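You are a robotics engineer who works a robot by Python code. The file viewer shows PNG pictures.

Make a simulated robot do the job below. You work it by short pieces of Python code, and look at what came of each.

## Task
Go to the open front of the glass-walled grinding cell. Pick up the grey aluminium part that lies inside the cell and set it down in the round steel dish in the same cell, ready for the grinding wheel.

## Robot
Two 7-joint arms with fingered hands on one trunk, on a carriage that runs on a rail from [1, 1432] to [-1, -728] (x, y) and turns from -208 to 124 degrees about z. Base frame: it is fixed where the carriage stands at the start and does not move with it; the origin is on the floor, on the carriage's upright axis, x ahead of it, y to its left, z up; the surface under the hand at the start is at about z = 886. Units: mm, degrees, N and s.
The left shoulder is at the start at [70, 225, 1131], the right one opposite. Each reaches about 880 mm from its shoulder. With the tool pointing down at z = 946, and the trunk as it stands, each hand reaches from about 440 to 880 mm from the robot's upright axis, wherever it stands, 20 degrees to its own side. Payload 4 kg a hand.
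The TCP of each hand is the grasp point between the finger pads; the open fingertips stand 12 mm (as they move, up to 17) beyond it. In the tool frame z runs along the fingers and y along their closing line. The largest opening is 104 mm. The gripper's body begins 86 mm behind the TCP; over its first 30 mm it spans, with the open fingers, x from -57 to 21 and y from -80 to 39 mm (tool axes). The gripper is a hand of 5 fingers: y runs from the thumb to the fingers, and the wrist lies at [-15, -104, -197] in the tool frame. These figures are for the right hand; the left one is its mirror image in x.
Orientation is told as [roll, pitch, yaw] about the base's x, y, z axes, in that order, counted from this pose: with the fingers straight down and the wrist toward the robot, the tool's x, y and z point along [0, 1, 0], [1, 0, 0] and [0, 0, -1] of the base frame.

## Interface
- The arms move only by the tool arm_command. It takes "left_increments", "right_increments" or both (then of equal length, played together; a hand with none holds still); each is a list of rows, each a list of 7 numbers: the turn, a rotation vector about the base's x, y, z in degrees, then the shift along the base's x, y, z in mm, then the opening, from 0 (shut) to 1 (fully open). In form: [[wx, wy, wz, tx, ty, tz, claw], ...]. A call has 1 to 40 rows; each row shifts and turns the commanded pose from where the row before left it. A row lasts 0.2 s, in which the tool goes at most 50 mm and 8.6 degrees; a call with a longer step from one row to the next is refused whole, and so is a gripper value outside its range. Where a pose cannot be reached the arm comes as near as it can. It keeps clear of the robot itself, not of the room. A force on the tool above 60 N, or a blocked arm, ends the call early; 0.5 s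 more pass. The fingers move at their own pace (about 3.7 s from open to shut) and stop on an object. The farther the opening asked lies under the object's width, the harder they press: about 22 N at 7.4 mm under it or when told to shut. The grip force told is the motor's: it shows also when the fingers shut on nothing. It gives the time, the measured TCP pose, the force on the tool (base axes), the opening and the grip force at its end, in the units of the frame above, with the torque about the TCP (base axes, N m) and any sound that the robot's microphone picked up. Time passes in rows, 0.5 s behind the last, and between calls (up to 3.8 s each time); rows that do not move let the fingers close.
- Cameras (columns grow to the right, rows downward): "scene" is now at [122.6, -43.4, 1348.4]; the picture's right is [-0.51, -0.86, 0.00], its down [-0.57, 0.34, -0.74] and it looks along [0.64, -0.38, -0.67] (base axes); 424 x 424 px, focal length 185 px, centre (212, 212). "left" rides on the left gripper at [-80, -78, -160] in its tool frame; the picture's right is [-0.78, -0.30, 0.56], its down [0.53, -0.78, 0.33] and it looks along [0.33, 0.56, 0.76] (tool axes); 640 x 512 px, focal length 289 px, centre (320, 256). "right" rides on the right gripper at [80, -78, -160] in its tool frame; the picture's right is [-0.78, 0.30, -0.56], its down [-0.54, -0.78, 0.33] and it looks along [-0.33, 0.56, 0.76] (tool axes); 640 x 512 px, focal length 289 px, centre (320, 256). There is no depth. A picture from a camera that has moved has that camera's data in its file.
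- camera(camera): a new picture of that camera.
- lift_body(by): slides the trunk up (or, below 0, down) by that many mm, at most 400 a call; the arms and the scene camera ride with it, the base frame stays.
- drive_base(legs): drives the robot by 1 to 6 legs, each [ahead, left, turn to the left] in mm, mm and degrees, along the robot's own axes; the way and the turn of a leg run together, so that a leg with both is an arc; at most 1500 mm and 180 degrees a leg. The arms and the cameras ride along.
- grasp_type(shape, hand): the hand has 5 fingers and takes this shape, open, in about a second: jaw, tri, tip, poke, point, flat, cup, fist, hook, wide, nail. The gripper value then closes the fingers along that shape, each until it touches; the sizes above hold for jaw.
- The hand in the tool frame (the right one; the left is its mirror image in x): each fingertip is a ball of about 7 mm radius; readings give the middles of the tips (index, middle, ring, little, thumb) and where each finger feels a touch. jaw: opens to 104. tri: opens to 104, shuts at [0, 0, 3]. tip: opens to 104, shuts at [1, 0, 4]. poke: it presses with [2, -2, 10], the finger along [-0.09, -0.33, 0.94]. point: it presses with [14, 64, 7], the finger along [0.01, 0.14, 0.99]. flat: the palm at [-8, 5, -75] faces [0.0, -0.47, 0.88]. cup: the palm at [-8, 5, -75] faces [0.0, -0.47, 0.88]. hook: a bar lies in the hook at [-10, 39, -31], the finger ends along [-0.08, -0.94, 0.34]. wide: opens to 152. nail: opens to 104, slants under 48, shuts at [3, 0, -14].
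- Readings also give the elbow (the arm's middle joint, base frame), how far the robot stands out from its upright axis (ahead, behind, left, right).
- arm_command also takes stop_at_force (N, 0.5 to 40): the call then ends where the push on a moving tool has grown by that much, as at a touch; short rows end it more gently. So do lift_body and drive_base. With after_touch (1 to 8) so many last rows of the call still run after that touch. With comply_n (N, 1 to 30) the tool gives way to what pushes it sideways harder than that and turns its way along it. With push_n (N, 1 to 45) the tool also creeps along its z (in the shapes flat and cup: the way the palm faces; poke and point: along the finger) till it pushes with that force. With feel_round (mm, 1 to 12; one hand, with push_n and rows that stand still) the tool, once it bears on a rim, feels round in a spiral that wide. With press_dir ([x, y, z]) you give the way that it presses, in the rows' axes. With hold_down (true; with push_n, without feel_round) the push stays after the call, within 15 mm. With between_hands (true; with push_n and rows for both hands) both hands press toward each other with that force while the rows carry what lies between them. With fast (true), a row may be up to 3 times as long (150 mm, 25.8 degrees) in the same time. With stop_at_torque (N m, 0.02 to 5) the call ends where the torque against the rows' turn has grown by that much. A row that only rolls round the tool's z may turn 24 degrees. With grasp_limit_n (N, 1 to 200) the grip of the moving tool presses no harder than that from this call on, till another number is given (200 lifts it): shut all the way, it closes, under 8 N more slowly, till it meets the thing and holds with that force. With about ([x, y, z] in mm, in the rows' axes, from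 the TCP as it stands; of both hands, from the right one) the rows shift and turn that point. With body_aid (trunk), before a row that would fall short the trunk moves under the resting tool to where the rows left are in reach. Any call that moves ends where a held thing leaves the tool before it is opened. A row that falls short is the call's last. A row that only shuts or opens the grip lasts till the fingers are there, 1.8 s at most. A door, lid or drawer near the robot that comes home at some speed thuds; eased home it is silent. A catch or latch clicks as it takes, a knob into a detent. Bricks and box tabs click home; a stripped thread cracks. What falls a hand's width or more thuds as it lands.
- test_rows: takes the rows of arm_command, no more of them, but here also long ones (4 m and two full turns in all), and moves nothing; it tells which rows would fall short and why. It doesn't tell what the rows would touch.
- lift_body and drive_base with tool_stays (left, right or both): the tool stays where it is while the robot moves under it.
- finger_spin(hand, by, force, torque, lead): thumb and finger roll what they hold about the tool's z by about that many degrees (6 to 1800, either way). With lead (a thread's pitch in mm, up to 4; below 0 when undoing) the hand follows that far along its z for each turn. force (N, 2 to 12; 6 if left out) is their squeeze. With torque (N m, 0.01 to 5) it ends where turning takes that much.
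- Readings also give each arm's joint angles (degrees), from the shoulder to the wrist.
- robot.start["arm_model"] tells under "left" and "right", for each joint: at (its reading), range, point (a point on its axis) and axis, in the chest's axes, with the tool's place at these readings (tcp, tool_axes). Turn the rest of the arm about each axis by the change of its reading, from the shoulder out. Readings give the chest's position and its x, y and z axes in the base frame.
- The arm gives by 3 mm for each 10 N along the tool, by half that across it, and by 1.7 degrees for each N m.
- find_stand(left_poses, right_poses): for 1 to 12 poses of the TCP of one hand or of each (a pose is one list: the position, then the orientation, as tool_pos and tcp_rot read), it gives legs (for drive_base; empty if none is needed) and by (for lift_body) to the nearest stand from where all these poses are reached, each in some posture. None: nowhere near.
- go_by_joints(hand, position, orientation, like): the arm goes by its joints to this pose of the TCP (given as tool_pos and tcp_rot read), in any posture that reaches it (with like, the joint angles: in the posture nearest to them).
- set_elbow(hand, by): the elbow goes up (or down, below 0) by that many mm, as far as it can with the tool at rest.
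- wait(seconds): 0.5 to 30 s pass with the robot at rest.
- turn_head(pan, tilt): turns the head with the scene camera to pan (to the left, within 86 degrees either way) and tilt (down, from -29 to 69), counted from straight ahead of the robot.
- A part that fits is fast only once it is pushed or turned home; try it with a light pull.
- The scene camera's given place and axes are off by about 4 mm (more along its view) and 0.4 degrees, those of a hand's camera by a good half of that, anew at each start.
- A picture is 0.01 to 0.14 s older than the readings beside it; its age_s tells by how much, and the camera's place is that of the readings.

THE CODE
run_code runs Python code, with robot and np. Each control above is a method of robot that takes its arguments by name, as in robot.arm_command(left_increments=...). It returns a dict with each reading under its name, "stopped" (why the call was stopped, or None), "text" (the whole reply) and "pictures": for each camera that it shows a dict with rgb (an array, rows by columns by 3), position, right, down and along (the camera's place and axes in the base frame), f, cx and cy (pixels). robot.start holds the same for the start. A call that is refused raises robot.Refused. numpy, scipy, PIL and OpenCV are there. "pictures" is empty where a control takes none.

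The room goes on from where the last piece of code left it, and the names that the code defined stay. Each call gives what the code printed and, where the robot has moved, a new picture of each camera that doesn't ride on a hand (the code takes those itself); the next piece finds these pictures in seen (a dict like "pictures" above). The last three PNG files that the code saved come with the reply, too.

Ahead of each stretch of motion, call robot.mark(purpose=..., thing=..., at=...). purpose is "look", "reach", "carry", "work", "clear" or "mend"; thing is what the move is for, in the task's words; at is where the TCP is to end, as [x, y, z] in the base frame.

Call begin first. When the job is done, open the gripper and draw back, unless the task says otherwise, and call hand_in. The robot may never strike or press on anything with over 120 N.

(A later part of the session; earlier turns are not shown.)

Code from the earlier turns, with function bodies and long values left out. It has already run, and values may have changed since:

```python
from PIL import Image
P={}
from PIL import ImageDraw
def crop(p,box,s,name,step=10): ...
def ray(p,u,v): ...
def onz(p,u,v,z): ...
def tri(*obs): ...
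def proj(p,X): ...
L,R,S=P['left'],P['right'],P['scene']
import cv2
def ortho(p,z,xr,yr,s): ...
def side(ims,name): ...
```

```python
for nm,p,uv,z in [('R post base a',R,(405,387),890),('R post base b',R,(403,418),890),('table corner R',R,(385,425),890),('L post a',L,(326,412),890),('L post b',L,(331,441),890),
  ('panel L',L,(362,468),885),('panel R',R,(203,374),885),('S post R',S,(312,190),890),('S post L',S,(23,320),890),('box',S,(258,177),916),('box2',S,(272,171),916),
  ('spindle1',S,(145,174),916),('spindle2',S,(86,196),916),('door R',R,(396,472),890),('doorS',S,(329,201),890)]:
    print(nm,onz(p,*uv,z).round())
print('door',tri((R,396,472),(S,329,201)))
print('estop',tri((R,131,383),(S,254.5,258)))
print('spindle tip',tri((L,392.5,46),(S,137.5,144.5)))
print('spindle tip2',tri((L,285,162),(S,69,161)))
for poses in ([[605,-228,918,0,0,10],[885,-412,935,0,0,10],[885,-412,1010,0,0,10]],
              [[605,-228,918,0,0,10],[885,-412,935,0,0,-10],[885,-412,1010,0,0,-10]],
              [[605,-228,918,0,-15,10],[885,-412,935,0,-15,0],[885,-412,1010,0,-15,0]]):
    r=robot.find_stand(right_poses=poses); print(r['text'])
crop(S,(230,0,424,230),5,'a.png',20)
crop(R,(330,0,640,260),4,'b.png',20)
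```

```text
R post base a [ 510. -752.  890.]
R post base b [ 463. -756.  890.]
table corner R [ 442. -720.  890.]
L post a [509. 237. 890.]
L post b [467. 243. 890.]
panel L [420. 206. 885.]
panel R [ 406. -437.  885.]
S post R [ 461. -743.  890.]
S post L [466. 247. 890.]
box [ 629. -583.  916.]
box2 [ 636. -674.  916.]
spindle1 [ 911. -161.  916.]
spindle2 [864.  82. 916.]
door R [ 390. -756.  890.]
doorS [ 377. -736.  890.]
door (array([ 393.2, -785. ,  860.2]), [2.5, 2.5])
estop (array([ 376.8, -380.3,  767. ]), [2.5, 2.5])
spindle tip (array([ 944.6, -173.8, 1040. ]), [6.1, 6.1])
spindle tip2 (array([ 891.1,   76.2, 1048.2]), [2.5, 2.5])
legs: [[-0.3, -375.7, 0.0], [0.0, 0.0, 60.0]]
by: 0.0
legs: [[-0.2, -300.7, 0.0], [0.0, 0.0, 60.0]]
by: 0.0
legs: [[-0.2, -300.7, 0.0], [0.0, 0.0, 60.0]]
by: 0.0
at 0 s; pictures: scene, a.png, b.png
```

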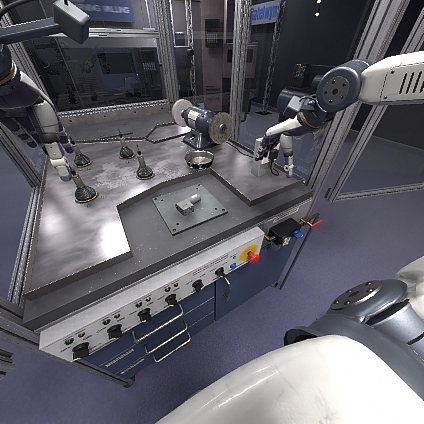

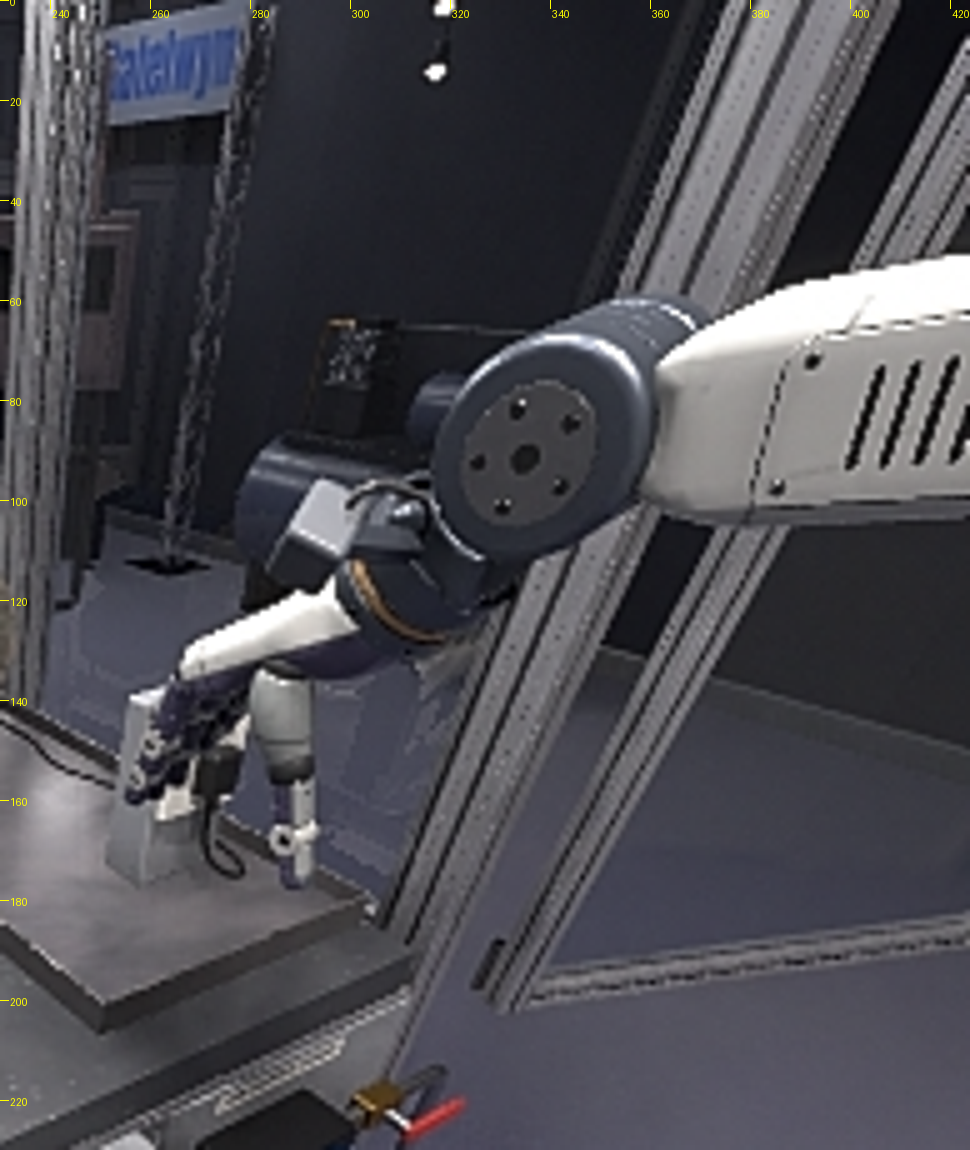

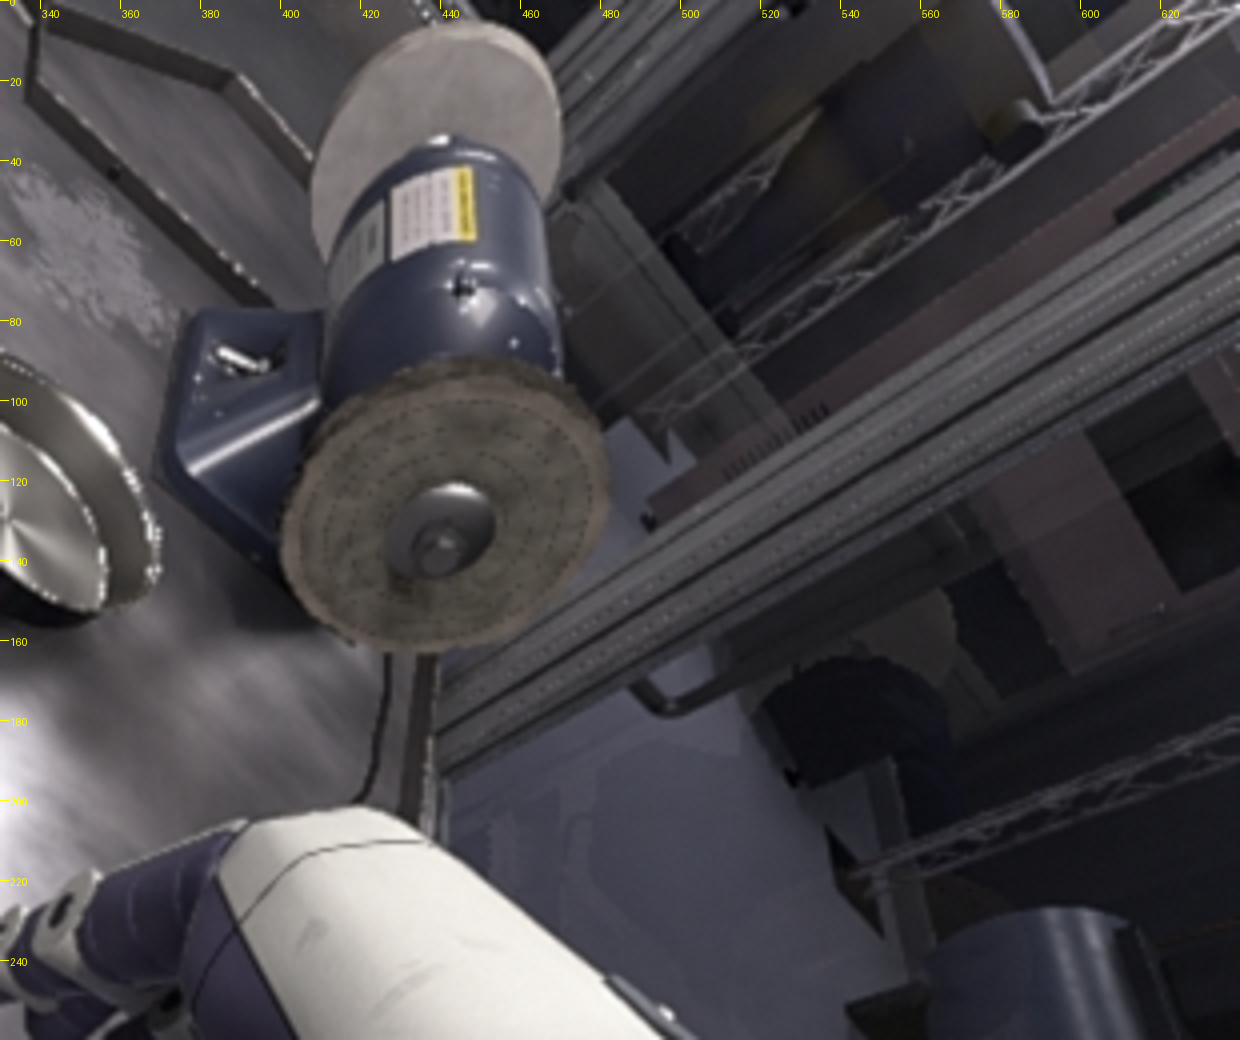

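```python
from scipy.spatial.transform import Rotation as Ro
from scipy.optimize import least_squares
print('door rail',onz(S,335,200,865).round(),onz(S,423,188,865).round())
print('valve',tri((R,350,469),(S,322,221)),tri((R,316,456),(S,311,227)))
B=np.array([[0,1,0],[1,0,0],[0,0,-1.]]).T
def Rt(rpy): return Ro.from_euler('xyz',rpy,degrees=True).as_matrix()@B
M=robot.start['arm_model']['right']
def fk(q,M=M):
    Rm=np.eye(3);t=np.zeros(3);pts=[]
    for i in range(7):
        a=np.array(M['axis'][i]);p=np.array(M['point'][i]);pts.append(Rm@p+t)
        r=Ro.from_rotvec(a*np.radians(q[i]-M['at'][i])).as_matrix()
        t=Rm@(p-r@p)+t;Rm=Rm@r
    return Rm@np.array(M['tcp'])+t,Rm@np.array(M['tool_axes']).T,np.array(pts)
rng=np.array(M['range'])
def ik(pose,y,h,q0,z=1131.4):
    C=Ro.from_euler('z',h,degrees=True).as_matrix();c=np.array([0,y,z])
    p=C.T@(np.array(pose[:3])-c);Rr=C.T@Rt(pose[3:])
    def f(q):
        a,b,_=fk(q);return np.r_[a-p,5*np.degrees(Ro.from_matrix(b@Rr.T).as_rotvec()),0.03*(q-q0)]
    s=least_squares(f,np.clip(q0,rng[:,0]+.1,rng[:,1]-.1),bounds=(rng[:,0],rng[:,1]))
    pts=fk(s.x)[2]
    return s.x,np.linalg.norm(s.fun[:6]),C@pts[3]+c,np.linalg.norm(pts[5]-pts[1])
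for y,h in [(-300,35),(-300,45),(-330,50),(-350,60)]:
  for pitch,py in [(0,10),(0,0),(-10,5)]:
    q=np.array(M['at']);print(y,h,pitch,py)
    for pose in [[605,-228,918,0,pitch,10],[890,-412,1000,0,pitch,py],[890,-412,930,0,pitch,py]]:
        q,e,el,d=ik(pose,y,h,q);print('   ',q.round(),round(e,1),el.round(),round(d))
```

```text
door rail [ 382. -802.  865.] [  229. -1230.   865.]
valve (array([ 376.7, -781. ,  756.6]), [2.9, 2.9]) (array([ 375.9, -699.5,  761.6]), [2.1, 2.1])
-300 35 0 10
    [-41. 143.  21. 119.  64. -48. 110.] 0.1 [ 459. -495. 1329.] 368
    [-60. 124.  45.  54. 103. -49.  20.] 0.1 [ 493. -564. 1220.] 607
    [-66. 124.  41.  55. 104. -40.  23.] 0.0 [ 499. -560. 1199.] 603
-300 35 0 0
    [-41. 143.  21. 119.  64. -48. 110.] 0.1 [ 459. -495. 1329.] 368
    [-58. 127.  39.  55.  98. -50.  35.] 0.1 [ 493. -554. 1231.] 603
    [-65. 126.  38.  57.  97. -42.  40.] 0.0 [ 501. -551. 1207.] 600
-300 35 -10 5
    [-45. 138.  26. 125.  46. -60. 120.] 0.1 [ 474. -512. 1301.] 339
    [-53. 120.  37.  68.  83. -40.  44.] 0.1 [ 478. -592. 1227.] 570
    [-61. 120.  36.  68.  77. -33.  53.] 0.0 [ 487. -585. 1206.] 569
-300 45 0 10
    [-29. 125.  10. 127.  59. -56. 106.] 0.1 [ 483. -524. 1297.] 332
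    [-39. 109.  28.  62.  96. -51.  22.] 0.1 [ 496. -573. 1213.] 586
    [-47. 108.  26.  64.  96. -42.  25.] 0.0 [ 502. -570. 1195.] 582
-300 45 0 0
    [-29. 125.  10. 127.  59. -56. 106.] 0.1 [ 483. -524. 1297.] 332
    [-37. 111.  23.  64.  91. -52.  37.] 0.1 [ 497. -565. 1225.] 581
    [-46. 110.  22.  65.  89. -44.  42.] 0.0 [ 505. -560. 1206.] 577
-300 45 -10 5
    [-33. 120.  14. 133.  42. -67. 115.] 0.1 [ 494. -535. 1268.] 303
    [-27. 103.  20.  75.  74. -46.  43.] 0.1 [ 481. -604. 1197.] 549
    [-37. 103.  19.  75.  69. -37.  51.] 0.0 [ 488. -597. 1186.] 548
-330 50 0 10
    [-25. 123.   7. 127.  59. -59. 107.] 0.1 [ 498. -529. 1291.] 330
    [-25. 104.  18.  66.  89. -54.  26.] 0.1 [ 504. -591. 1202.] 577
    [-34. 102.  17.  67.  89. -45.  29.] 0.0 [ 509. -588. 1185.] 573
-330 50 0 0
    [-25. 123.   7. 127.  59. -59. 107.] 0.1 [ 498. -529. 1291.] 330
    [-26. 107.  15.  67.  85. -55.  40.] 0.1 [ 505. -582. 1216.] 572
    [-34. 105.  14.  68.  84. -47.  46.] 0.0 [ 512. -578. 1198.] 568
-330 50 -10 5
    [-30. 118.  11. 133.  43. -70. 116.] 0.1 [ 509. -537. 1263.] 301
    [ 20.  84.  -5.  78.  55. -64.  36.] 0.2 [ 496. -615. 1104.] 539
    [  5.  81.   3.  78.  51. -57.  40.] 0.0 [ 490. -618. 1080.] 538
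-350 60 0 10
    [  9. 107. -22. 131.  55. -71.  99.] 0.1 [ 515. -562. 1225.] 310
    [ 31. 105. -39.  69.  90. -53.  26.] 0.1 [ 504. -590. 1205.] 565
    [ 29. 103. -48.  71.  90. -43.  29.] 0.0 [ 510. -586. 1194.] 562
-350 60 0 0
    [  9. 107. -22. 131.  55. -71.  99.] 0.1 [ 515. -562. 1225.] 310
    [ 25. 106. -35.  71.  83. -56.  40.] 0.0 [ 506. -584. 1211.] 560
    [ 24. 103. -43.  72.  81. -47.  46.] 0.0 [ 513. -580. 1197.] 556
-350 60 -10 5
    [ 13. 102. -28. 137.  40. -79. 106.] 0.1 [ 521. -567. 1197.] 281
    [ 33. 111. -49.  81.  76. -41.  48.] 0.1 [ 485. -604. 1230.] 528
    [ 32. 108. -57.  81.  68. -34.  58.] 0.0 [ 497. -598. 1211.] 527
at 0 s; pictures: none, as the robot has not moved
```

```python
robot.mark(purpose='reach',thing='open front of the grinding cell, for the grey aluminium part',at=[624,-326,1097])
def leg(dy,h0,dh):
    a=np.radians(h0+dh/2);k=np.sinc(np.radians(dh/2)/np.pi)
    return [float(dy*np.sin(a)/k),float(dy*np.cos(a)/k),float(dh)]
r=robot.drive_base(legs=[leg(-110,0.2,12)]);print(r['text'])
V=[P]
def snap(cs=('scene','left','right')):
    Q={}
    for c in cs:
        p=robot.camera(camera=c)['pictures'][c];Q[c]=p
        im=Image.fromarray(p['rgb']);s=2
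        im.resize((im.width*s,im.height*s),Image.LANCZOS).save(c+'.png')
    V.append(Q);return Q
Q=snap(('left','right'))
```

```text
t: 1.9
left_tool_pos: [503.2, 24.0, 1196.5]
left_tcp_rot: [0.0, 0.0, 12.0]
left_force: [-0.6, 0.6, -0.9]
left_torque: [-0.01, -0.02, -0.02]
left_finger_gap: 103.8
left_grasp_force: 0.1
left_shape: jaw
left_fingertips: [[-6.1, 58.6, 3.2], [10.5, 58.4, 4.2], [27.7, 60.2, 0.1], [44.2, 56.8, -19.2], [0.2, -59.2, 2.4]]
left_joint angles: [137.0, 21.4, -102.4, 95.4, 98.5, -80.5, 72.2]
left_elbow: [218.5, 280.0, 1364.3]
right_tool_pos: [526.5, -441.9, 1096.6]
right_tcp_rot: [0.0, 0.0, 12.2]
right_force: [0.5, 0.5, -0.9]
right_torque: [-0.02, -0.01, -0.01]
right_finger_gap: 103.7
right_grasp_force: 0.1
right_shape: jaw
right_fingertips: [[6.2, 58.1, 3.0], [-10.5, 58.8, 4.6], [-28.2, 58.5, 0.0], [-43.3, 56.8, -18.6], [0.3, -59.0, 2.5]]
right_joint angles: [16.7, 131.2, -16.8, 114.8, 120.4, -41.7, 12.3]
right_elbow: [126.1, -576.3, 1349.4]
trunk travel left (down, up): [-626.0, 314.0]
robot x, y, heading: [-3.1, -107.3, 12.2]
stands out: [597.0, 299.0, 1746.0, 849.0]
chest position: [0.2, -107.1, 1130.3]
chest axes: [[0.9779, 0.2091, -0.0001], [-0.2091, 0.9779, -0.0006], [0.0, 0.0006, 1.0]]
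head pan, tilt: [-30.8, 42.0]
at 2 s; pictures: scene, left.png, right.png
```

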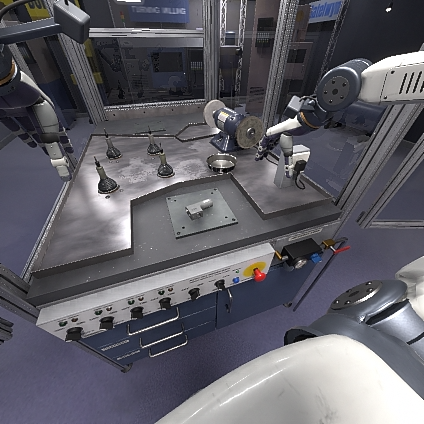

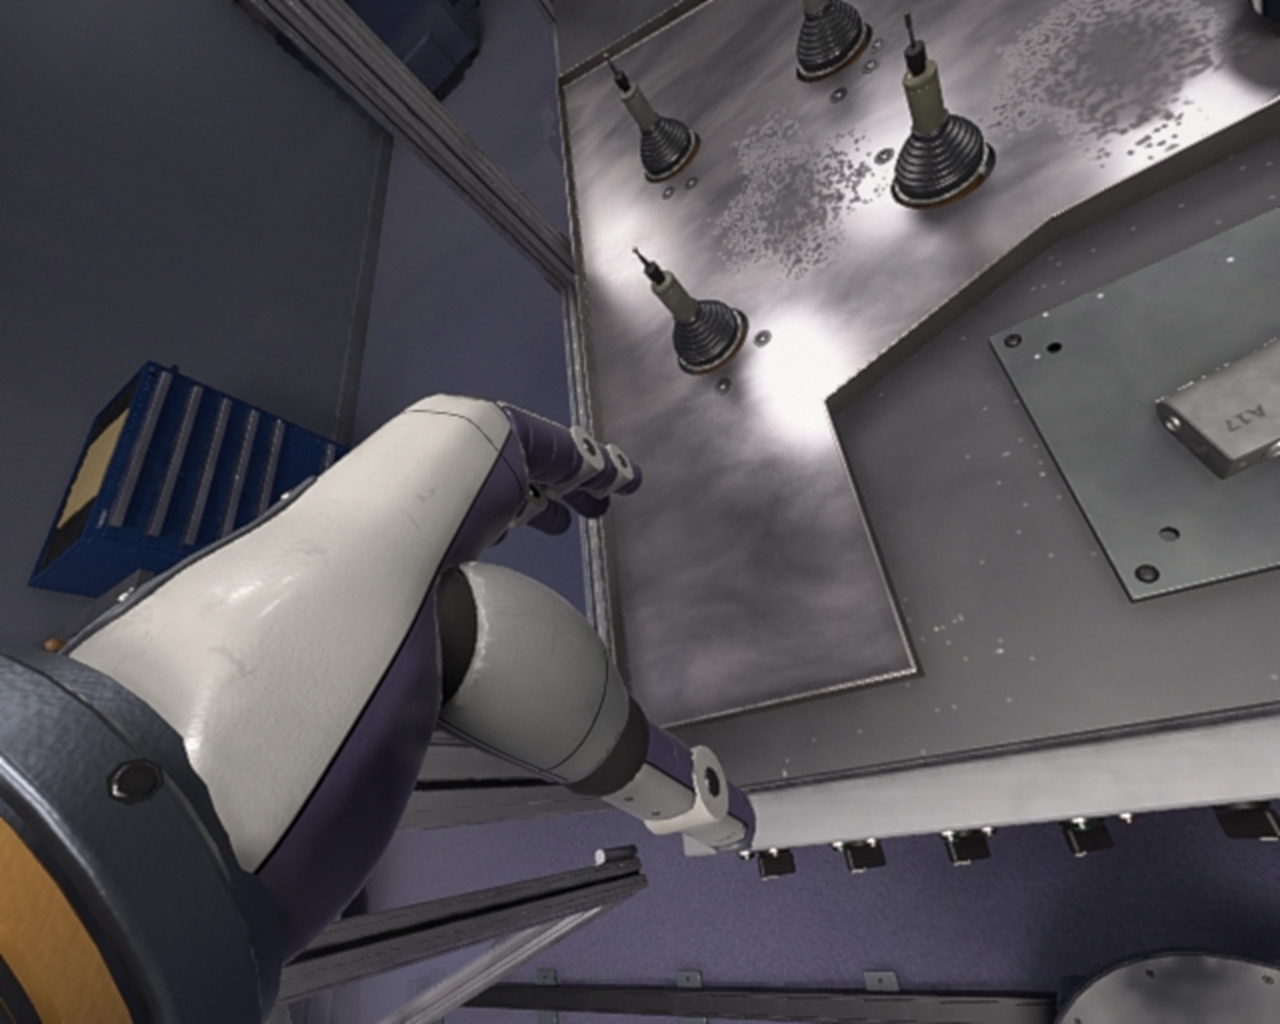

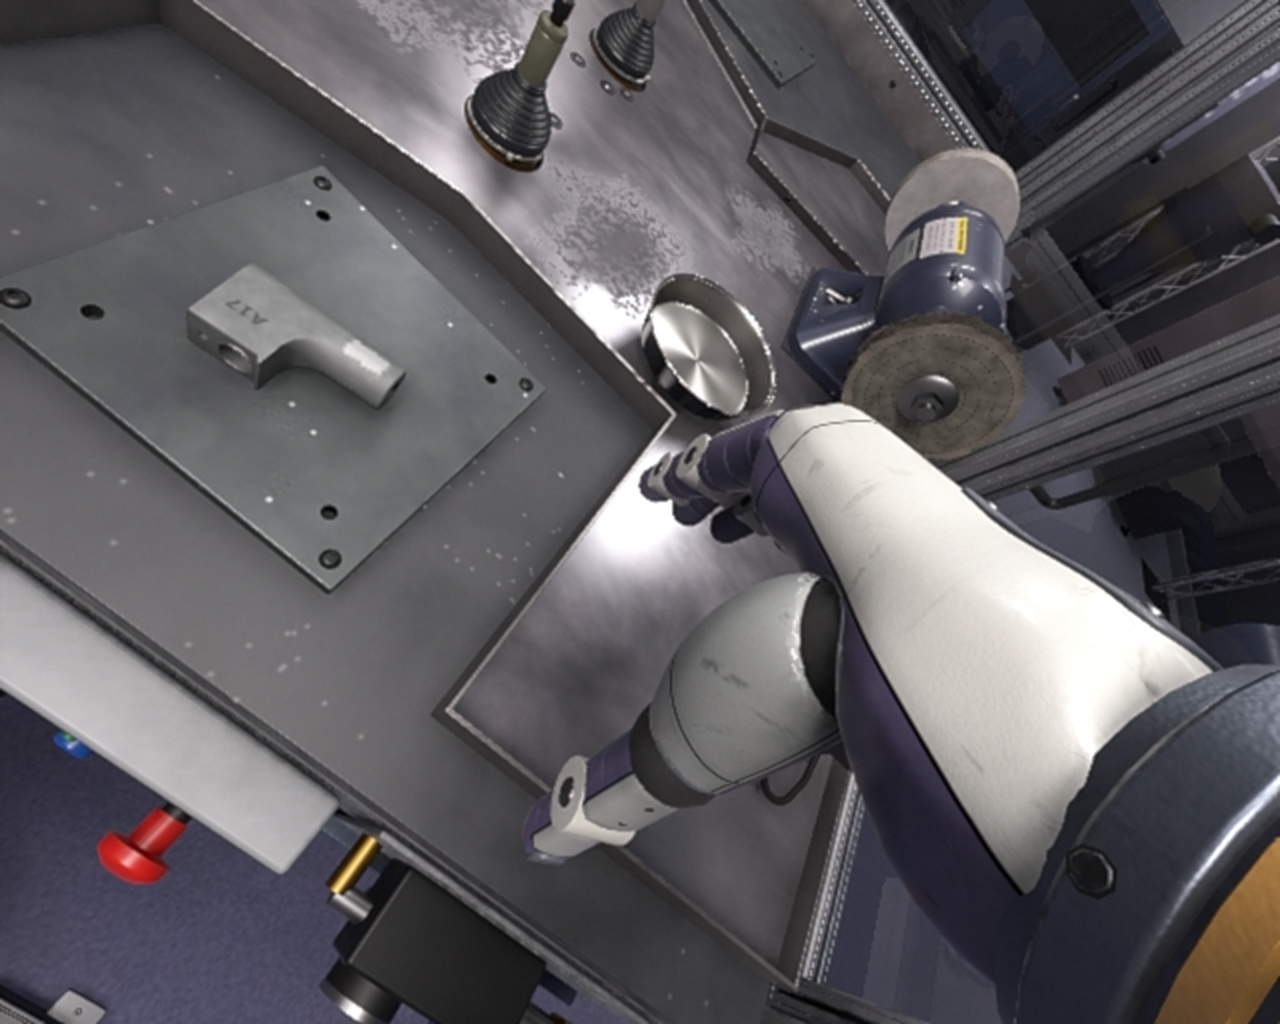

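```python
V[1]['scene']=seen['scene']
L1,R1,S1=Q['left'],Q['right'],seen['scene']
print('L hinge',tri((L,316,479),(L1,300.5,428)))
for z in (865,900): print([onz(L1,u/2,v/2,z).round() for u,v in [(640,870),(610,905),(500,960),(400,1020)]])
for y,h in [(-290,42),(-300,45)]:
  for t in np.linspace(0,1,5):
    yy=-107+(y+107)*t;hh=12+(h-12)*t
    C=Ro.from_euler('z',hh,degrees=True).as_matrix()
    print(round(yy),round(hh),[(C@np.array(p)+[0,yy,0])[:2].round() for p in [(594,80,0),(450,80,0),(296,333,0),(24,-485,0),(444.5,-438,0)]])
  q=np.array(M['at'])
  for pose in [[605,-228,918,0,0,10],[890,-412,1000,0,0,10],[890,-412,930,0,0,10]]:
        q,e,el,d=ik(pose,y,h,q);print('   ',q.round(),round(e,1),el.round(),round(d))
```

```text
L hinge (array([425.4, 330.7, 834.3]), [1.1, 1.1])
[array([414., 265., 865.]), array([390., 301., 865.]), array([352., 438., 865.]), array([305., 583., 865.])]
[array([416., 241., 900.]), array([394., 275., 900.]), array([359., 402., 900.]), array([315., 536., 900.])]
-107 12 [array([564.,  95.]), array([424.,  65.]), array([220., 280.]), array([ 124., -576.]), array([ 526., -443.])]
-153 20 [array([533., 121.]), array([397.,  73.]), array([168., 260.]), array([ 185., -602.]), array([ 565., -417.])]
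-198 27 [array([493., 142.]), array([365.,  77.]), array([113., 233.]), array([ 242., -620.]), array([ 595., -387.])]
-244 34 [array([444., 158.]), array([326.,  77.]), array([ 55., 198.]), array([ 294., -630.]), array([ 614., -353.])]
-290 42 [array([388., 167.]), array([281.,  71.]), array([ -3., 156.]), array([ 342., -634.]), array([ 623., -318.])]
    [-32. 129.  13. 126.  60. -54. 106.] 0.1 [ 475. -518. 1305.] 338
    [-46. 112.  33.  60.  99. -50.  20.] 0.1 [ 493. -566. 1217.] 592
    [-54. 112.  32.  61.  99. -41.  23.] 0.0 [ 500. -563. 1197.] 588
-107 12 [array([564.,  95.]), array([424.,  65.]), array([220., 280.]), array([ 124., -576.]), array([ 526., -443.])]
-155 20 [array([530., 125.]), array([394.,  76.]), array([162., 260.]), array([ 190., -602.]), array([ 569., -412.])]
-204 28 [array([484., 150.]), array([357.,  82.]), array([101., 230.]), array([ 253., -618.]), array([ 600., -376.])]
-252 37 [array([428., 168.]), array([313.,  82.]), array([ 38., 192.]), array([ 309., -626.]), array([ 618., -337.])]
-300 45 [array([363., 177.]), array([262.,  75.]), array([-26., 145.]), array([ 360., -626.]), array([ 624., -295.])]
    [-29. 125.  10. 127.  59. -56. 106.] 0.1 [ 483. -524. 1297.] 332
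    [-39. 109.  28.  62.  96. -51.  22.] 0.1 [ 496. -573. 1213.] 586
    [-47. 108.  26.  64.  96. -42.  25.] 0.0 [ 502. -570. 1195.] 582
at 2 s; pictures: none, as the robot has not moved
```

```python
robot.mark(purpose='reach',thing='open front of the grinding cell, for the grey aluminium part',at=[624,-306,1097])
r=robot.drive_base(legs=[leg(-195,12.2,32)]);print(r['text'])
Q=snap(('left','right'))
```

```text
t: 4.0
left_tool_pos: [358.8, 77.0, 1196.5]
left_tcp_rot: [0.0, -0.1, 44.1]
left_force: [-0.2, 0.1, -0.8]
left_torque: [-0.03, 0.01, 0.0]
left_finger_gap: 103.8
left_grasp_force: 0.1
left_shape: jaw
left_fingertips: [[-6.1, 58.6, 3.2], [10.5, 58.4, 4.2], [27.7, 60.2, 0.1], [44.2, 56.8, -19.2], [0.2, -59.2, 2.4]]
left_joint angles: [137.0, 21.4, -102.4, 95.4, 98.5, -80.5, 72.2]
left_elbow: [-16.3, 138.5, 1366.2]
right_tool_pos: [625.3, -307.1, 1096.3]
right_tcp_rot: [0.0, -0.1, 44.2]
right_force: [-0.5, 0.3, 0.3]
right_torque: [0.03, 0.06, -0.03]
right_finger_gap: 103.7
right_grasp_force: 0.2
right_shape: jaw
right_fingertips: [[6.2, 58.1, 3.0], [-10.5, 58.8, 4.6], [-28.2, 58.5, 0.0], [-43.3, 56.8, -18.6], [0.3, -59.0, 2.5]]
right_joint angles: [16.7, 131.3, -16.8, 114.8, 120.4, -41.8, 12.3]
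right_elbow: [355.7, -634.6, 1345.8]
trunk travel left (down, up): [-626.0, 314.0]
robot x, y, heading: [-2.6, -301.1, 43.9]
stands out: [1451.0, 541.0, 1490.0, 556.0]
chest position: [-0.1, -301.9, 1130.7]
chest axes: [[0.718, 0.696, -0.0011], [-0.696, 0.718, 0.0], [0.0007, 0.0007, 1.0]]
head pan, tilt: [-30.8, 42.0]
at 4 s; pictures: scene, left.png, right.png
```

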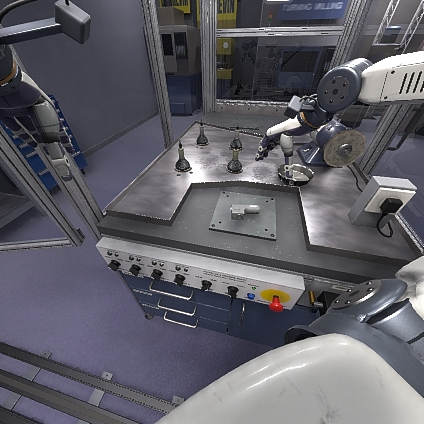

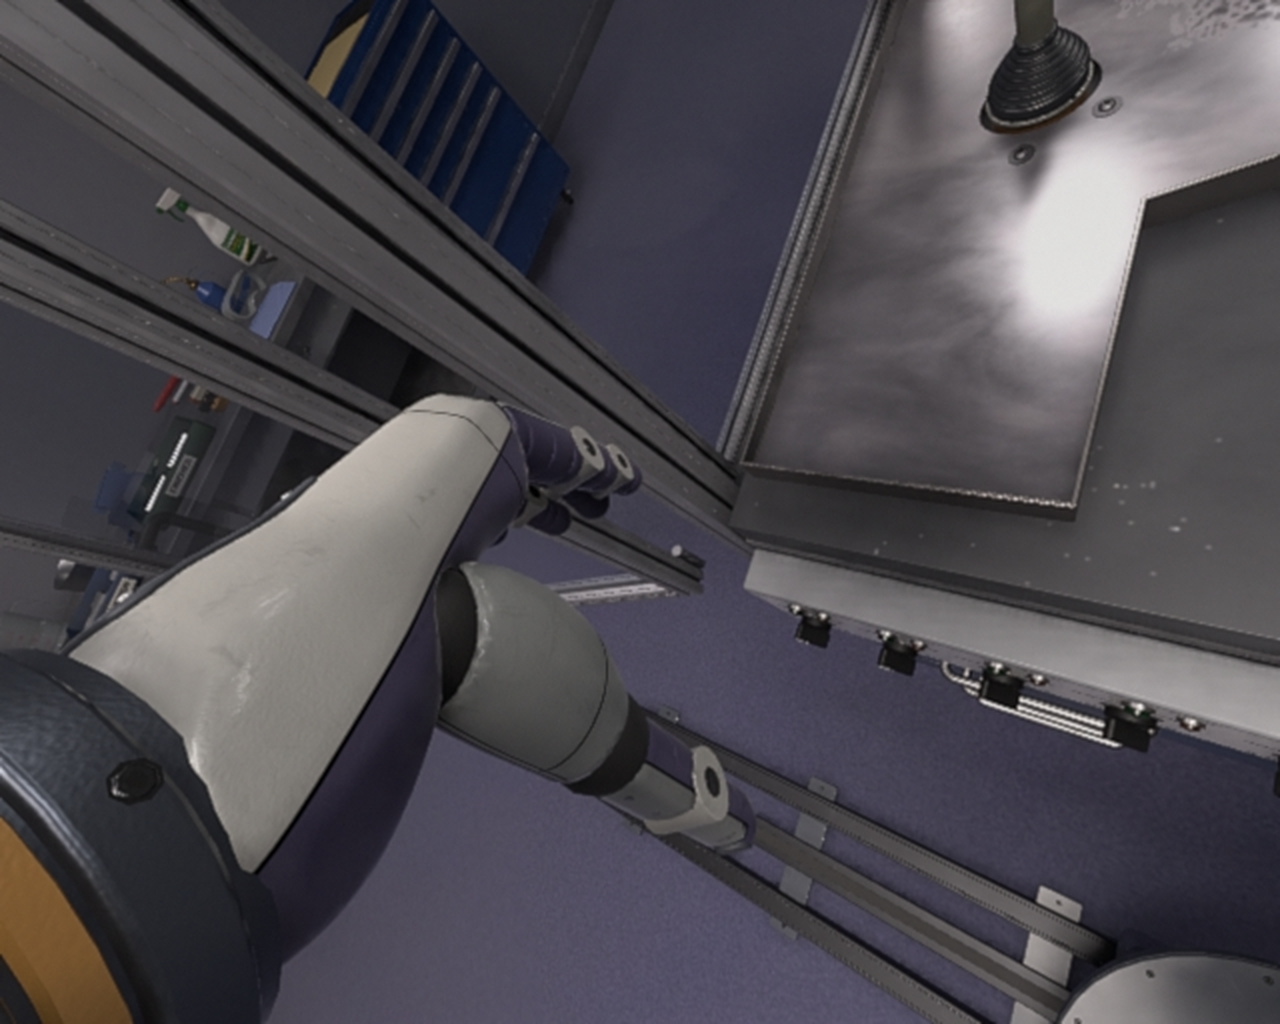

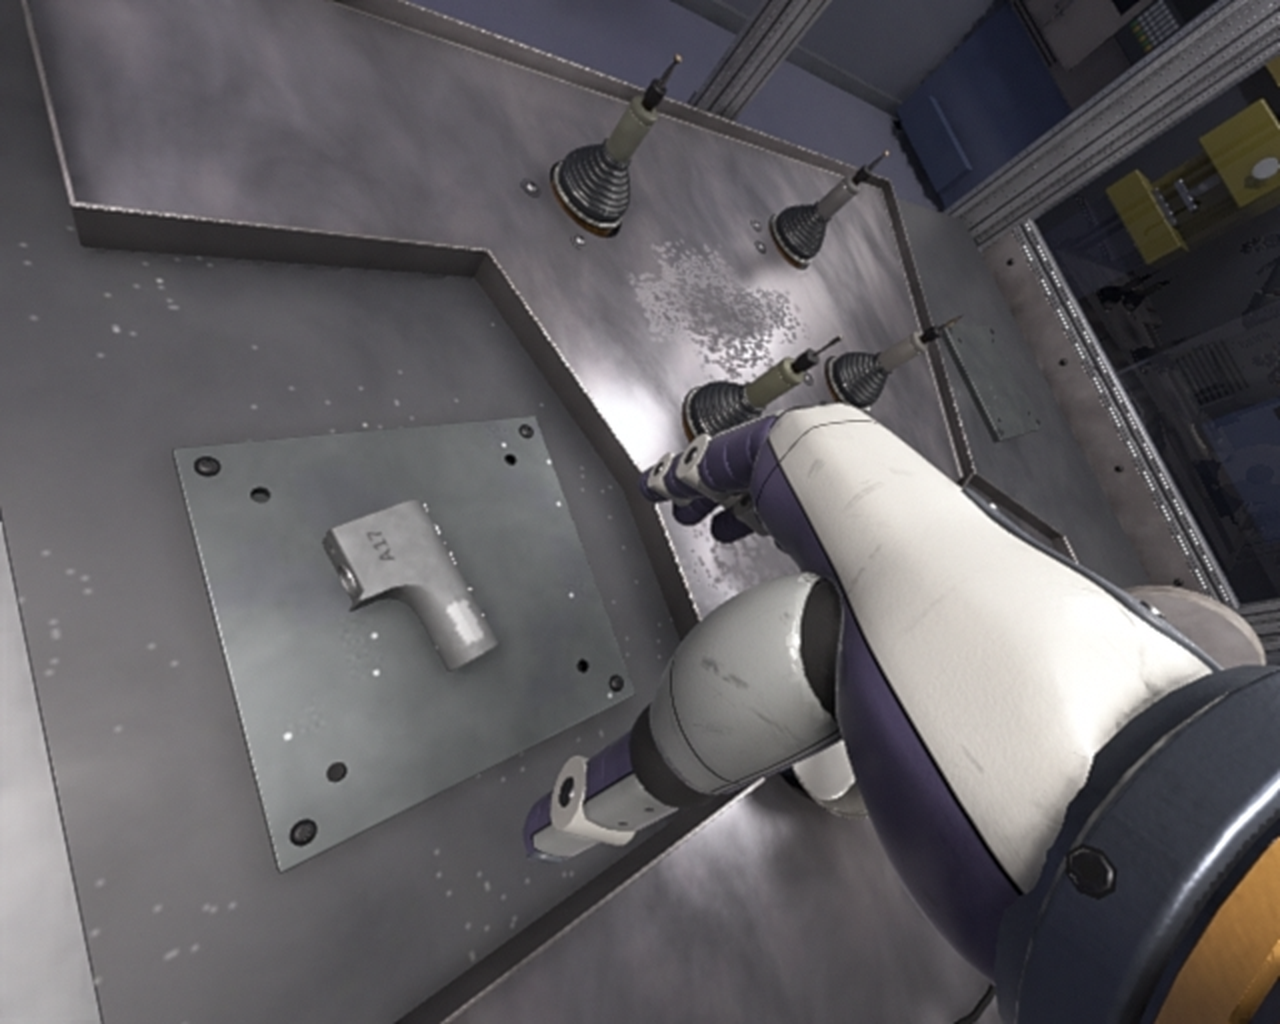

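```python
V[2]['scene']=seen['scene']
def cen(p,u,v,rad,dark=True):
    g=p['rgb'].astype(float).mean(2)
    for _ in range(3):
        x0,y0=int(u)-rad,int(v)-rad
        w=g[y0:y0+2*rad+1,x0:x0+2*rad+1]
        bg=np.median(np.r_[w[0],w[-1],w[:,0],w[:,-1]])
        w=(bg-w) if dark else (w-bg)
        w=np.clip(w-0.25*w.max(),0,0.3*w.max() if dark else None)
        yy,xx=np.mgrid[:w.shape[0],:w.shape[1]]
        u=x0+.5+(w*xx).sum()/w.sum();v=y0+.5+(w*yy).sum()/w.sum()
    return u,v
obs=[]
def add(n,i,c,u,v,rad=0,dark=True,s=0.4):
    if rad:u,v=cen(V[i][c],u,v,rad,dark)
    obs.append((n,i,c,u,v,s if rad else 0.8))
H={'h1':[(0,'left',560,255),(0,'right',55.5,136),(1,'left',585,267),(1,'right',46,156),(2,'right',130,247.5)],
   'h2':[(0,'left',487.5,179),(0,'right',145,76),(1,'left',527,173.5),(1,'right',161.5,107.5),(2,'right',255,230)],
   'h3':[(0,'left',594.5,111),(0,'right',241,149),(1,'right',245.5,189.5),(2,'right',291.5,332.5)],
   'h4':[(0,'right',187,218),(1,'right',164.5,256),(2,'right',168.5,386)]}
for n,l in H.items():
    for o in l:add(n,*o,rad=7 if n in('h1','h4') else 5)
for n,uv in {'h1':(177.5,224),'h2':(162,200.3),'h3':(197.1,188.5),'h4':(216,208.8)}.items():
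    X=onz(S,*uv,897)
    for i in range(3): add(n,i,'scene',*proj(V[i]['scene'],X),rad=2)
K={'s1':[(0,'left',553.5,130.3),(0,'right',216.8,124.8),(1,'left',615,130),(1,'right',225,162.5),(2,'right',285.5,297.5)],
   's2':[(0,'left',618.5,193.5),(0,'right',157.1,170.7),(1,'right',146,202),(2,'right',187.5,318)],
   's3':[(0,'right',159.7,215),(1,'right',134.5,249.5),(2,'right',144,368)]}
for n,l in K.items():
    for o in l:add(n,*o,rad=3,dark=False)
for n,l in {'c1':[(0,'left',389.5,220),(1,'left',414,201),(2,'left',572,100),(2,'right',244,125)],
  'c2':[(0,'left',459.5,343),(1,'left',457,335),(2,'left',538,252.5),(2,'right',37,102.5)],
  't1':[(0,'left',392.5,46),(1,'left',454,7.5),(2,'right',419.5,169.5)],
  't2':[(0,'left',285,162),(1,'left',318,125),(2,'right',339.5,29)],
  'c3':[(0,'right',327,155.5),(1,'right',337,207),(0,'scene',210.5,167.5)],
  'dish':[(0,'right',331.8,129.5),(1,'right',348.7,181)],
  'hub':[(0,'right',439.5,136),(1,'right',463,203),(0,'scene',223.2,128.7)],
  'pc':[(0,'left',579.7,215.7),(0,'right',103.7,128.5),(1,'right',94,154.5),(1,'left',615,230.5),(2,'right',165,264.3)],
  'pl':[(0,'left',614.3,193.3),(0,'right',141.8,150.8),(1,'right',129,181),(2,'right',180.5,301)]}.items():
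    for o in l:add(n,*o)
cams=['scene','left','right']
def corr(p,e):
    A=np.array([p['right'],p['down'],p['along']]).T
    A2=A@Ro.from_rotvec(np.radians(e[3:6])).as_matrix()
    q=dict(p);q['position']=p['position']+A@e[:3];q['right'],q['down'],q['along']=A2.T;q['f']=p['f']*(1+e[6]/100);return q
def BA(sf=0.3,verbose=True):
    names=sorted({o[0] for o in obs});views=sorted({(o[1],o[2]) for o in obs})
    X0=np.array([tri(*[(V[o[1]][o[2]],o[3],o[4]) for o in obs if o[0]==n])[0] for n in names])
    sig=np.array([[3,3,5,.3,.3,.3,sf],[2,2,3,.2,.2,.2,sf],[2,2,3,.2,.2,.2,sf]]);sv=np.array([.4,.4,.4,.06,.06,.06])
    def un(x): return x[:21].reshape(3,7),x[21:21+6*len(views)].reshape(-1,6),x[21+6*len(views):].reshape(-1,3)
    def f(x):
        E,W,X=un(x);C={k:corr(V[k[0]][k[1]],E[cams.index(k[1])]+np.r_[W[j],0]) for j,k in enumerate(views)}
        return np.r_[np.concatenate([(proj(C[(i,c)],X[names.index(n)])-[u,v])/s for n,i,c,u,v,s in obs]),(E/sig).ravel(),(W/sv).ravel()]
    s=least_squares(f,np.r_[np.zeros(21+6*len(views)),X0.ravel()],loss='soft_l1',f_scale=2)
    E,W,X=un(s.x);print(E.round(2),s.cost)
    res=s.fun[:2*len(obs)].reshape(-1,2)
    for n,x in zip(names,X):print(n,x.round(1),[round(float(np.linalg.norm(r_)*o[5]),1) for r_,o in zip(res,obs) if o[0]==n])
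    return E,dict(zip(names,X))
E,X=BA(0.05);E2,X2=BA(1.5)
```

```text
[[ 0.43 -2.97  3.73  0.22  0.1   0.24  0.  ]
 [-1.81  1.48  2.48 -0.12 -0.19  0.03  0.  ]
 [ 0.33 -2.5   3.74  0.03  0.11  0.18  0.  ]] 21.066842695986093
c1 [741.6 -12.9 922.9] [1.1, 1.2, 1.1, 1.1]
c2 [514.6  -9.8 920.6] [0.6, 1.0, 1.3, 0.3]
c3 [ 806.3 -446.2  926.1] [0.3, 0.2, 0.4]
dish [ 889.3 -434.8  918.4] [0.4, 0.4]
h1 [ 561.2 -172.3  902.8] [0.3, 0.3, 0.4, 0.3, 0.3, 0.0, 0.2, 0.1]
h2 [ 714.1 -172.5  901.9] [0.1, 0.1, 0.1, 0.2, 0.2, 0.2, 0.1, 0.1]
h3 [ 712.9 -325.4  903. ] [0.1, 0.1, 0.2, 0.0, 0.1, 0.2, 0.1]
h4 [ 560.8 -324.7  902.4] [0.1, 0.1, 0.1, 0.1, 0.1, 0.1]
hub [ 944.1 -607.6 1031.9] [0.3, 0.4, 0.8]
pc [ 583.7 -206.9  932.1] [0.8, 0.6, 0.2, 1.1, 0.5]
pl [ 587.2 -247.5  933.2] [0.4, 0.2, 0.7, 1.3]
s1 [ 723.  -277.9  902.7] [0.0, 0.1, 0.2, 0.2, 0.1]
s2 [ 595.6 -264.2  902.1] [0.3, 0.1, 0.1, 0.1]
s3 [ 545.  -299.2  902.1] [0.0, 0.1, 0.1]
t1 [ 927.5 -169.9 1050.8] [0.2, 0.3, 0.5]
t2 [ 885.8   77.2 1048.9] [0.5, 0.4, 0.1]
[[ 0.46 -2.19  0.5   0.13  0.08  0.19  0.76]
 [-1.2   1.88  0.2  -0.13 -0.15  0.03  1.26]
 [-0.31 -2.06  3.74 -0.    0.07  0.17  0.68]] 19.18376603285263
c1 [743.4 -12.  918.6] [1.1, 1.1, 1.0, 1.1]
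c2 [515.1  -9.3 917.7] [0.4, 1.1, 1.2, 0.1]
c3 [ 808.6 -446.9  921.5] [0.2, 0.1, 0.4]
dish [ 892.4 -435.6  913.2] [0.4, 0.4]
h1 [ 561.8 -172.1  899.9] [0.3, 0.3, 0.4, 0.3, 0.2, 0.0, 0.2, 0.1]
h2 [ 715.7 -172.2  897.8] [0.2, 0.1, 0.0, 0.2, 0.2, 0.1, 0.2, 0.1]
h3 [ 714.2 -325.6  899.3] [0.1, 0.1, 0.2, 0.1, 0.2, 0.2, 0.1]
h4 [ 561.3 -325.   899.7] [0.1, 0.2, 0.1, 0.2, 0.1, 0.1]
hub [ 949.1 -609.8 1026.4] [0.3, 0.4, 0.7]
pc [ 584.2 -206.9  929.5] [0.8, 0.6, 0.2, 1.0, 0.4]
pl [ 587.6 -247.6  930.6] [0.4, 0.2, 0.7, 1.2]
s1 [ 724.4 -278.   898.9] [0.1, 0.1, 0.2, 0.2, 0.1]
s2 [ 596.2 -264.4  899.2] [0.3, 0.1, 0.1, 0.2]
s3 [ 545.4 -299.4  899.6] [0.0, 0.1, 0.1]
t1 [ 929.7 -169.5 1047. ] [0.1, 0.3, 0.5]
t2 [ 888.    78.4 1044.8] [0.4, 0.5, 0.0]
at 4 s; pictures: none, as the robot has not moved
```

```python
def C(i,c): return corr(V[i][c],E[cams.index(c)])
side([ortho(C(*k),932,(560,680),(-320,-180),4.5) for k in [(0,'left'),(1,'right'),(2,'right')]],'a.png')
side([ortho(C(*k),917,(560,680),(-320,-180),4.5) for k in [(0,'left'),(1,'right'),(2,'right')]],'b.png')
side([ortho(C(*k),950,(790,990),(-530,-340),3) for k in [(0,'left'),(0,'right'),(1,'right')]],'c.png')
```

```text
at 4 s; pictures: a.png, b.png, c.png
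```

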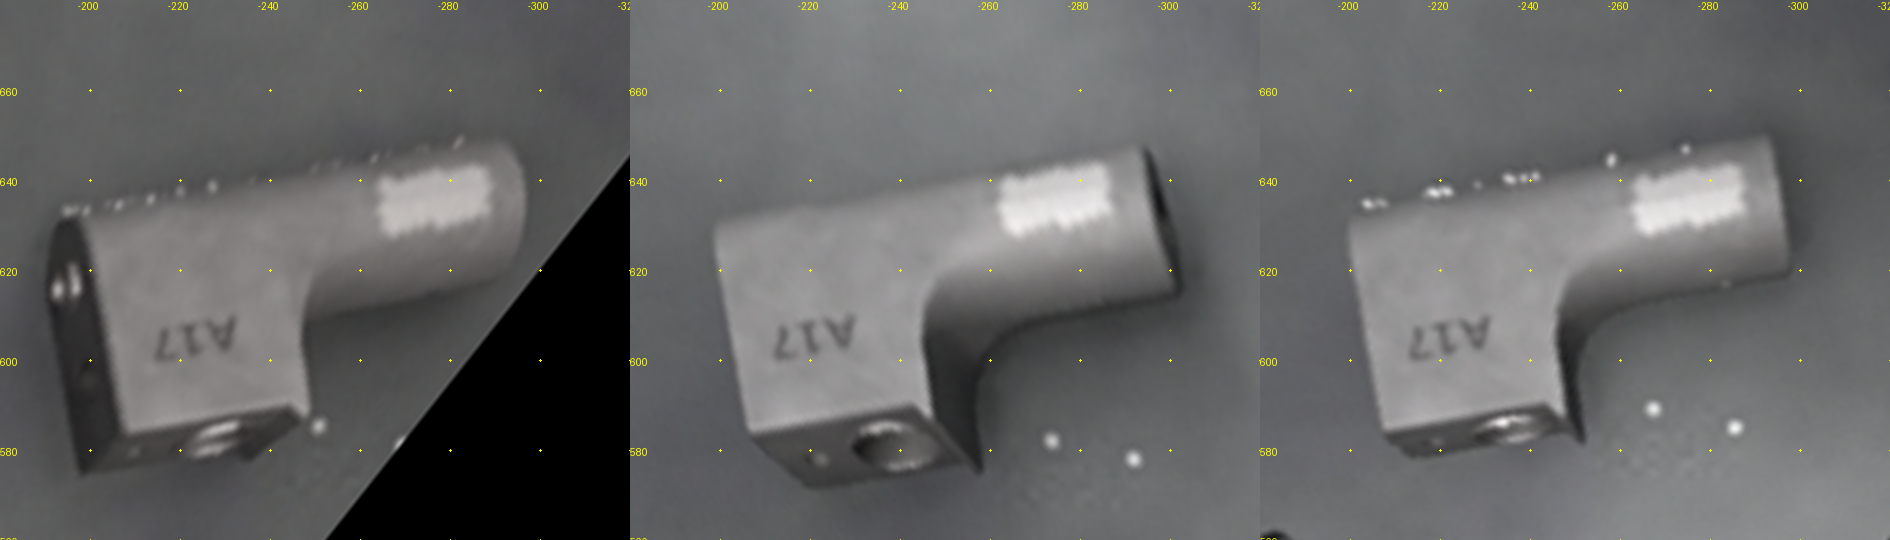

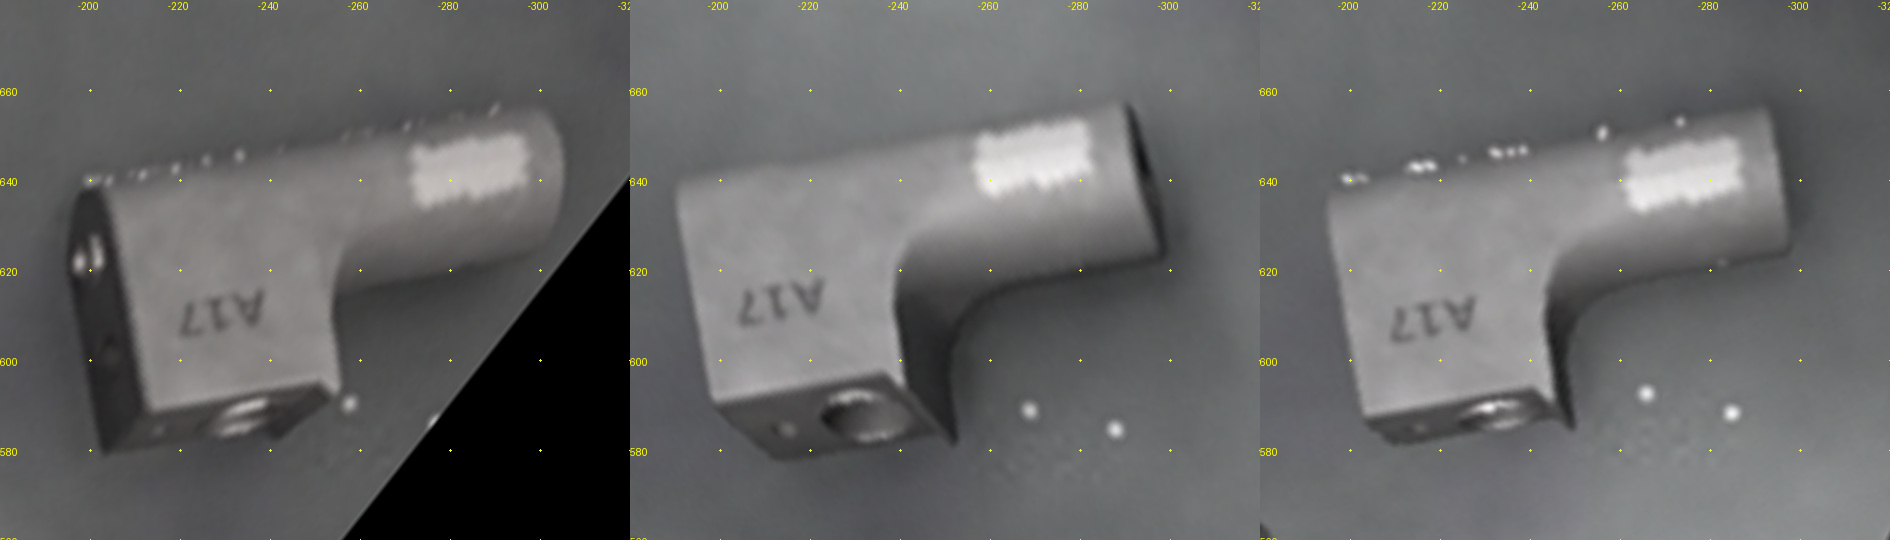

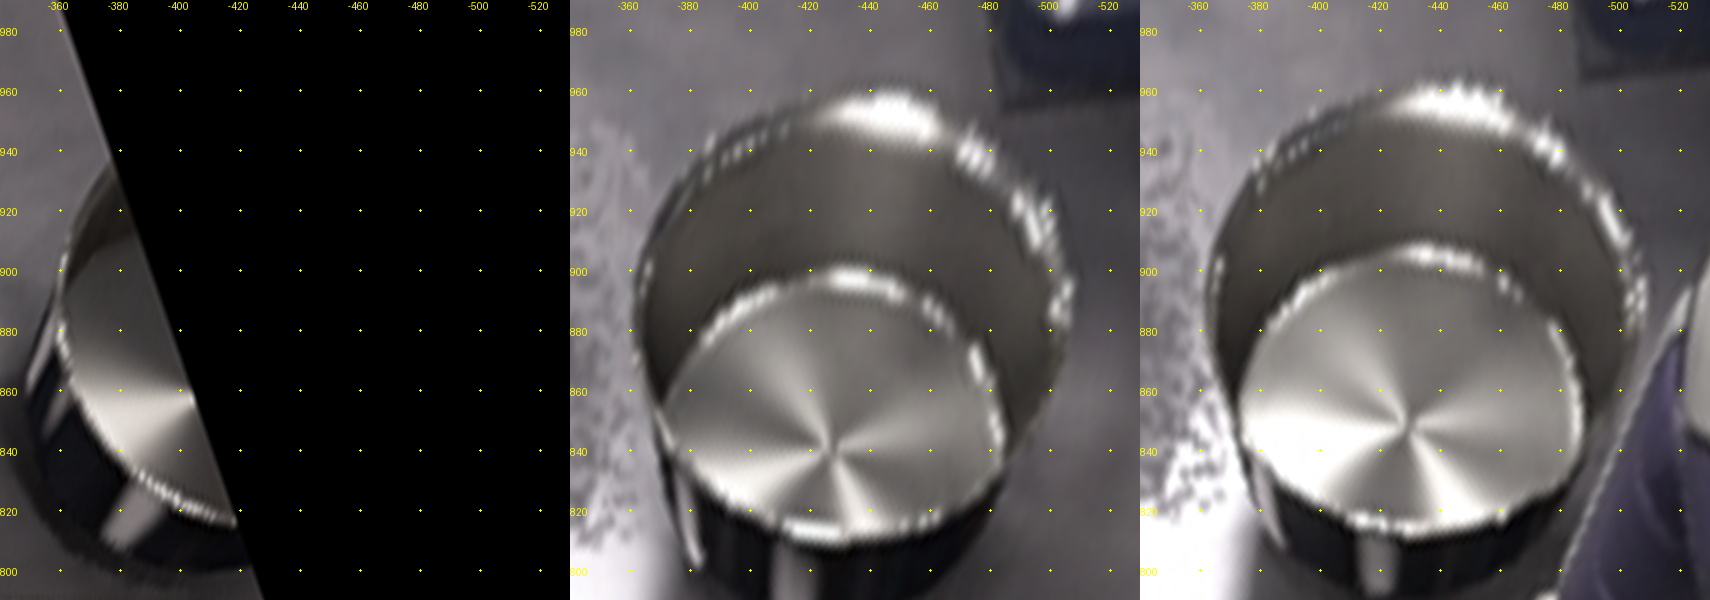

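```python
last=r
def path(r,pts,rpy,g0,g1,n,ease=True):
    """Bezier from the present pose through control points pts"""
    from math import comb
    cp=np.array([r['right_tool_pos']]+list(pts),float);m=len(cp)-1
    t=np.linspace(0,1,n+1);s=(0.7*(1-np.cos(np.pi*t))/2+0.3*t) if ease else t
    pos=sum(comb(m,k)*np.outer((1-s)**(m-k)*s**k,cp[k]) for k in range(m+1))
    w=np.degrees(Ro.from_matrix(Rt(rpy)@Rt(r['right_tcp_rot']).T).as_rotvec())
    return [[*map(float,w*(s[i+1]-s[i])),*map(float,pos[i+1]-pos[i]),float(g0+(g1-g0)*min(1,1.5*t[i+1]))] for i in range(n)]
def show(r):
    print('stopped',r['stopped']);print('\n'.join(l for l in r['text'].split('\n') if not l.startswith('left_') or l.startswith('left_tool_pos')))
G=np.array([615.3,-227.1,922])
rows=path(r,[[616,-230,1065],[G[0],G[1],965]],[0,0,9.5],1,0.77,8)
t=robot.test_rows(right_increments=rows+[[0,0,0,0,0,-43,.77],[0,0,0,0,0,85,.77],[0,0,0,270,-187,0,.77],[0,0,0,0,0,-70,.77]]);print(t['text'])
print(np.round(rows,1))
```

```text
every row is in reach
right fingertips at the last pose, as now bent (base frame): [[940.0, -399.0, 934.0], [944.0, -416.0, 933.0], [947.0, -432.0, 937.0], [947.0, -448.0, 956.0], [826.0, -424.0, 935.0]]
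[[ -0.    0.   -2.2  -1.2   9.6  -4.3   1. ]
 [ -0.    0.   -3.9  -1.9  15.4  -9.    0.9]
 [ -0.    0.   -5.2  -2.2  17.6 -14.7   0.9]
 [ -0.    0.   -5.9  -2.   15.9 -20.5   0.8]
 [ -0.    0.   -5.9  -1.5  11.5 -24.5   0.8]
 [ -0.    0.   -5.2  -0.9   6.5 -25.    0.8]
 [ -0.    0.   -3.9  -0.4   2.7 -20.8   0.8]
 [ -0.    0.   -2.2  -0.1   0.7 -12.5   0.8]]
at 4 s; pictures: scene
```

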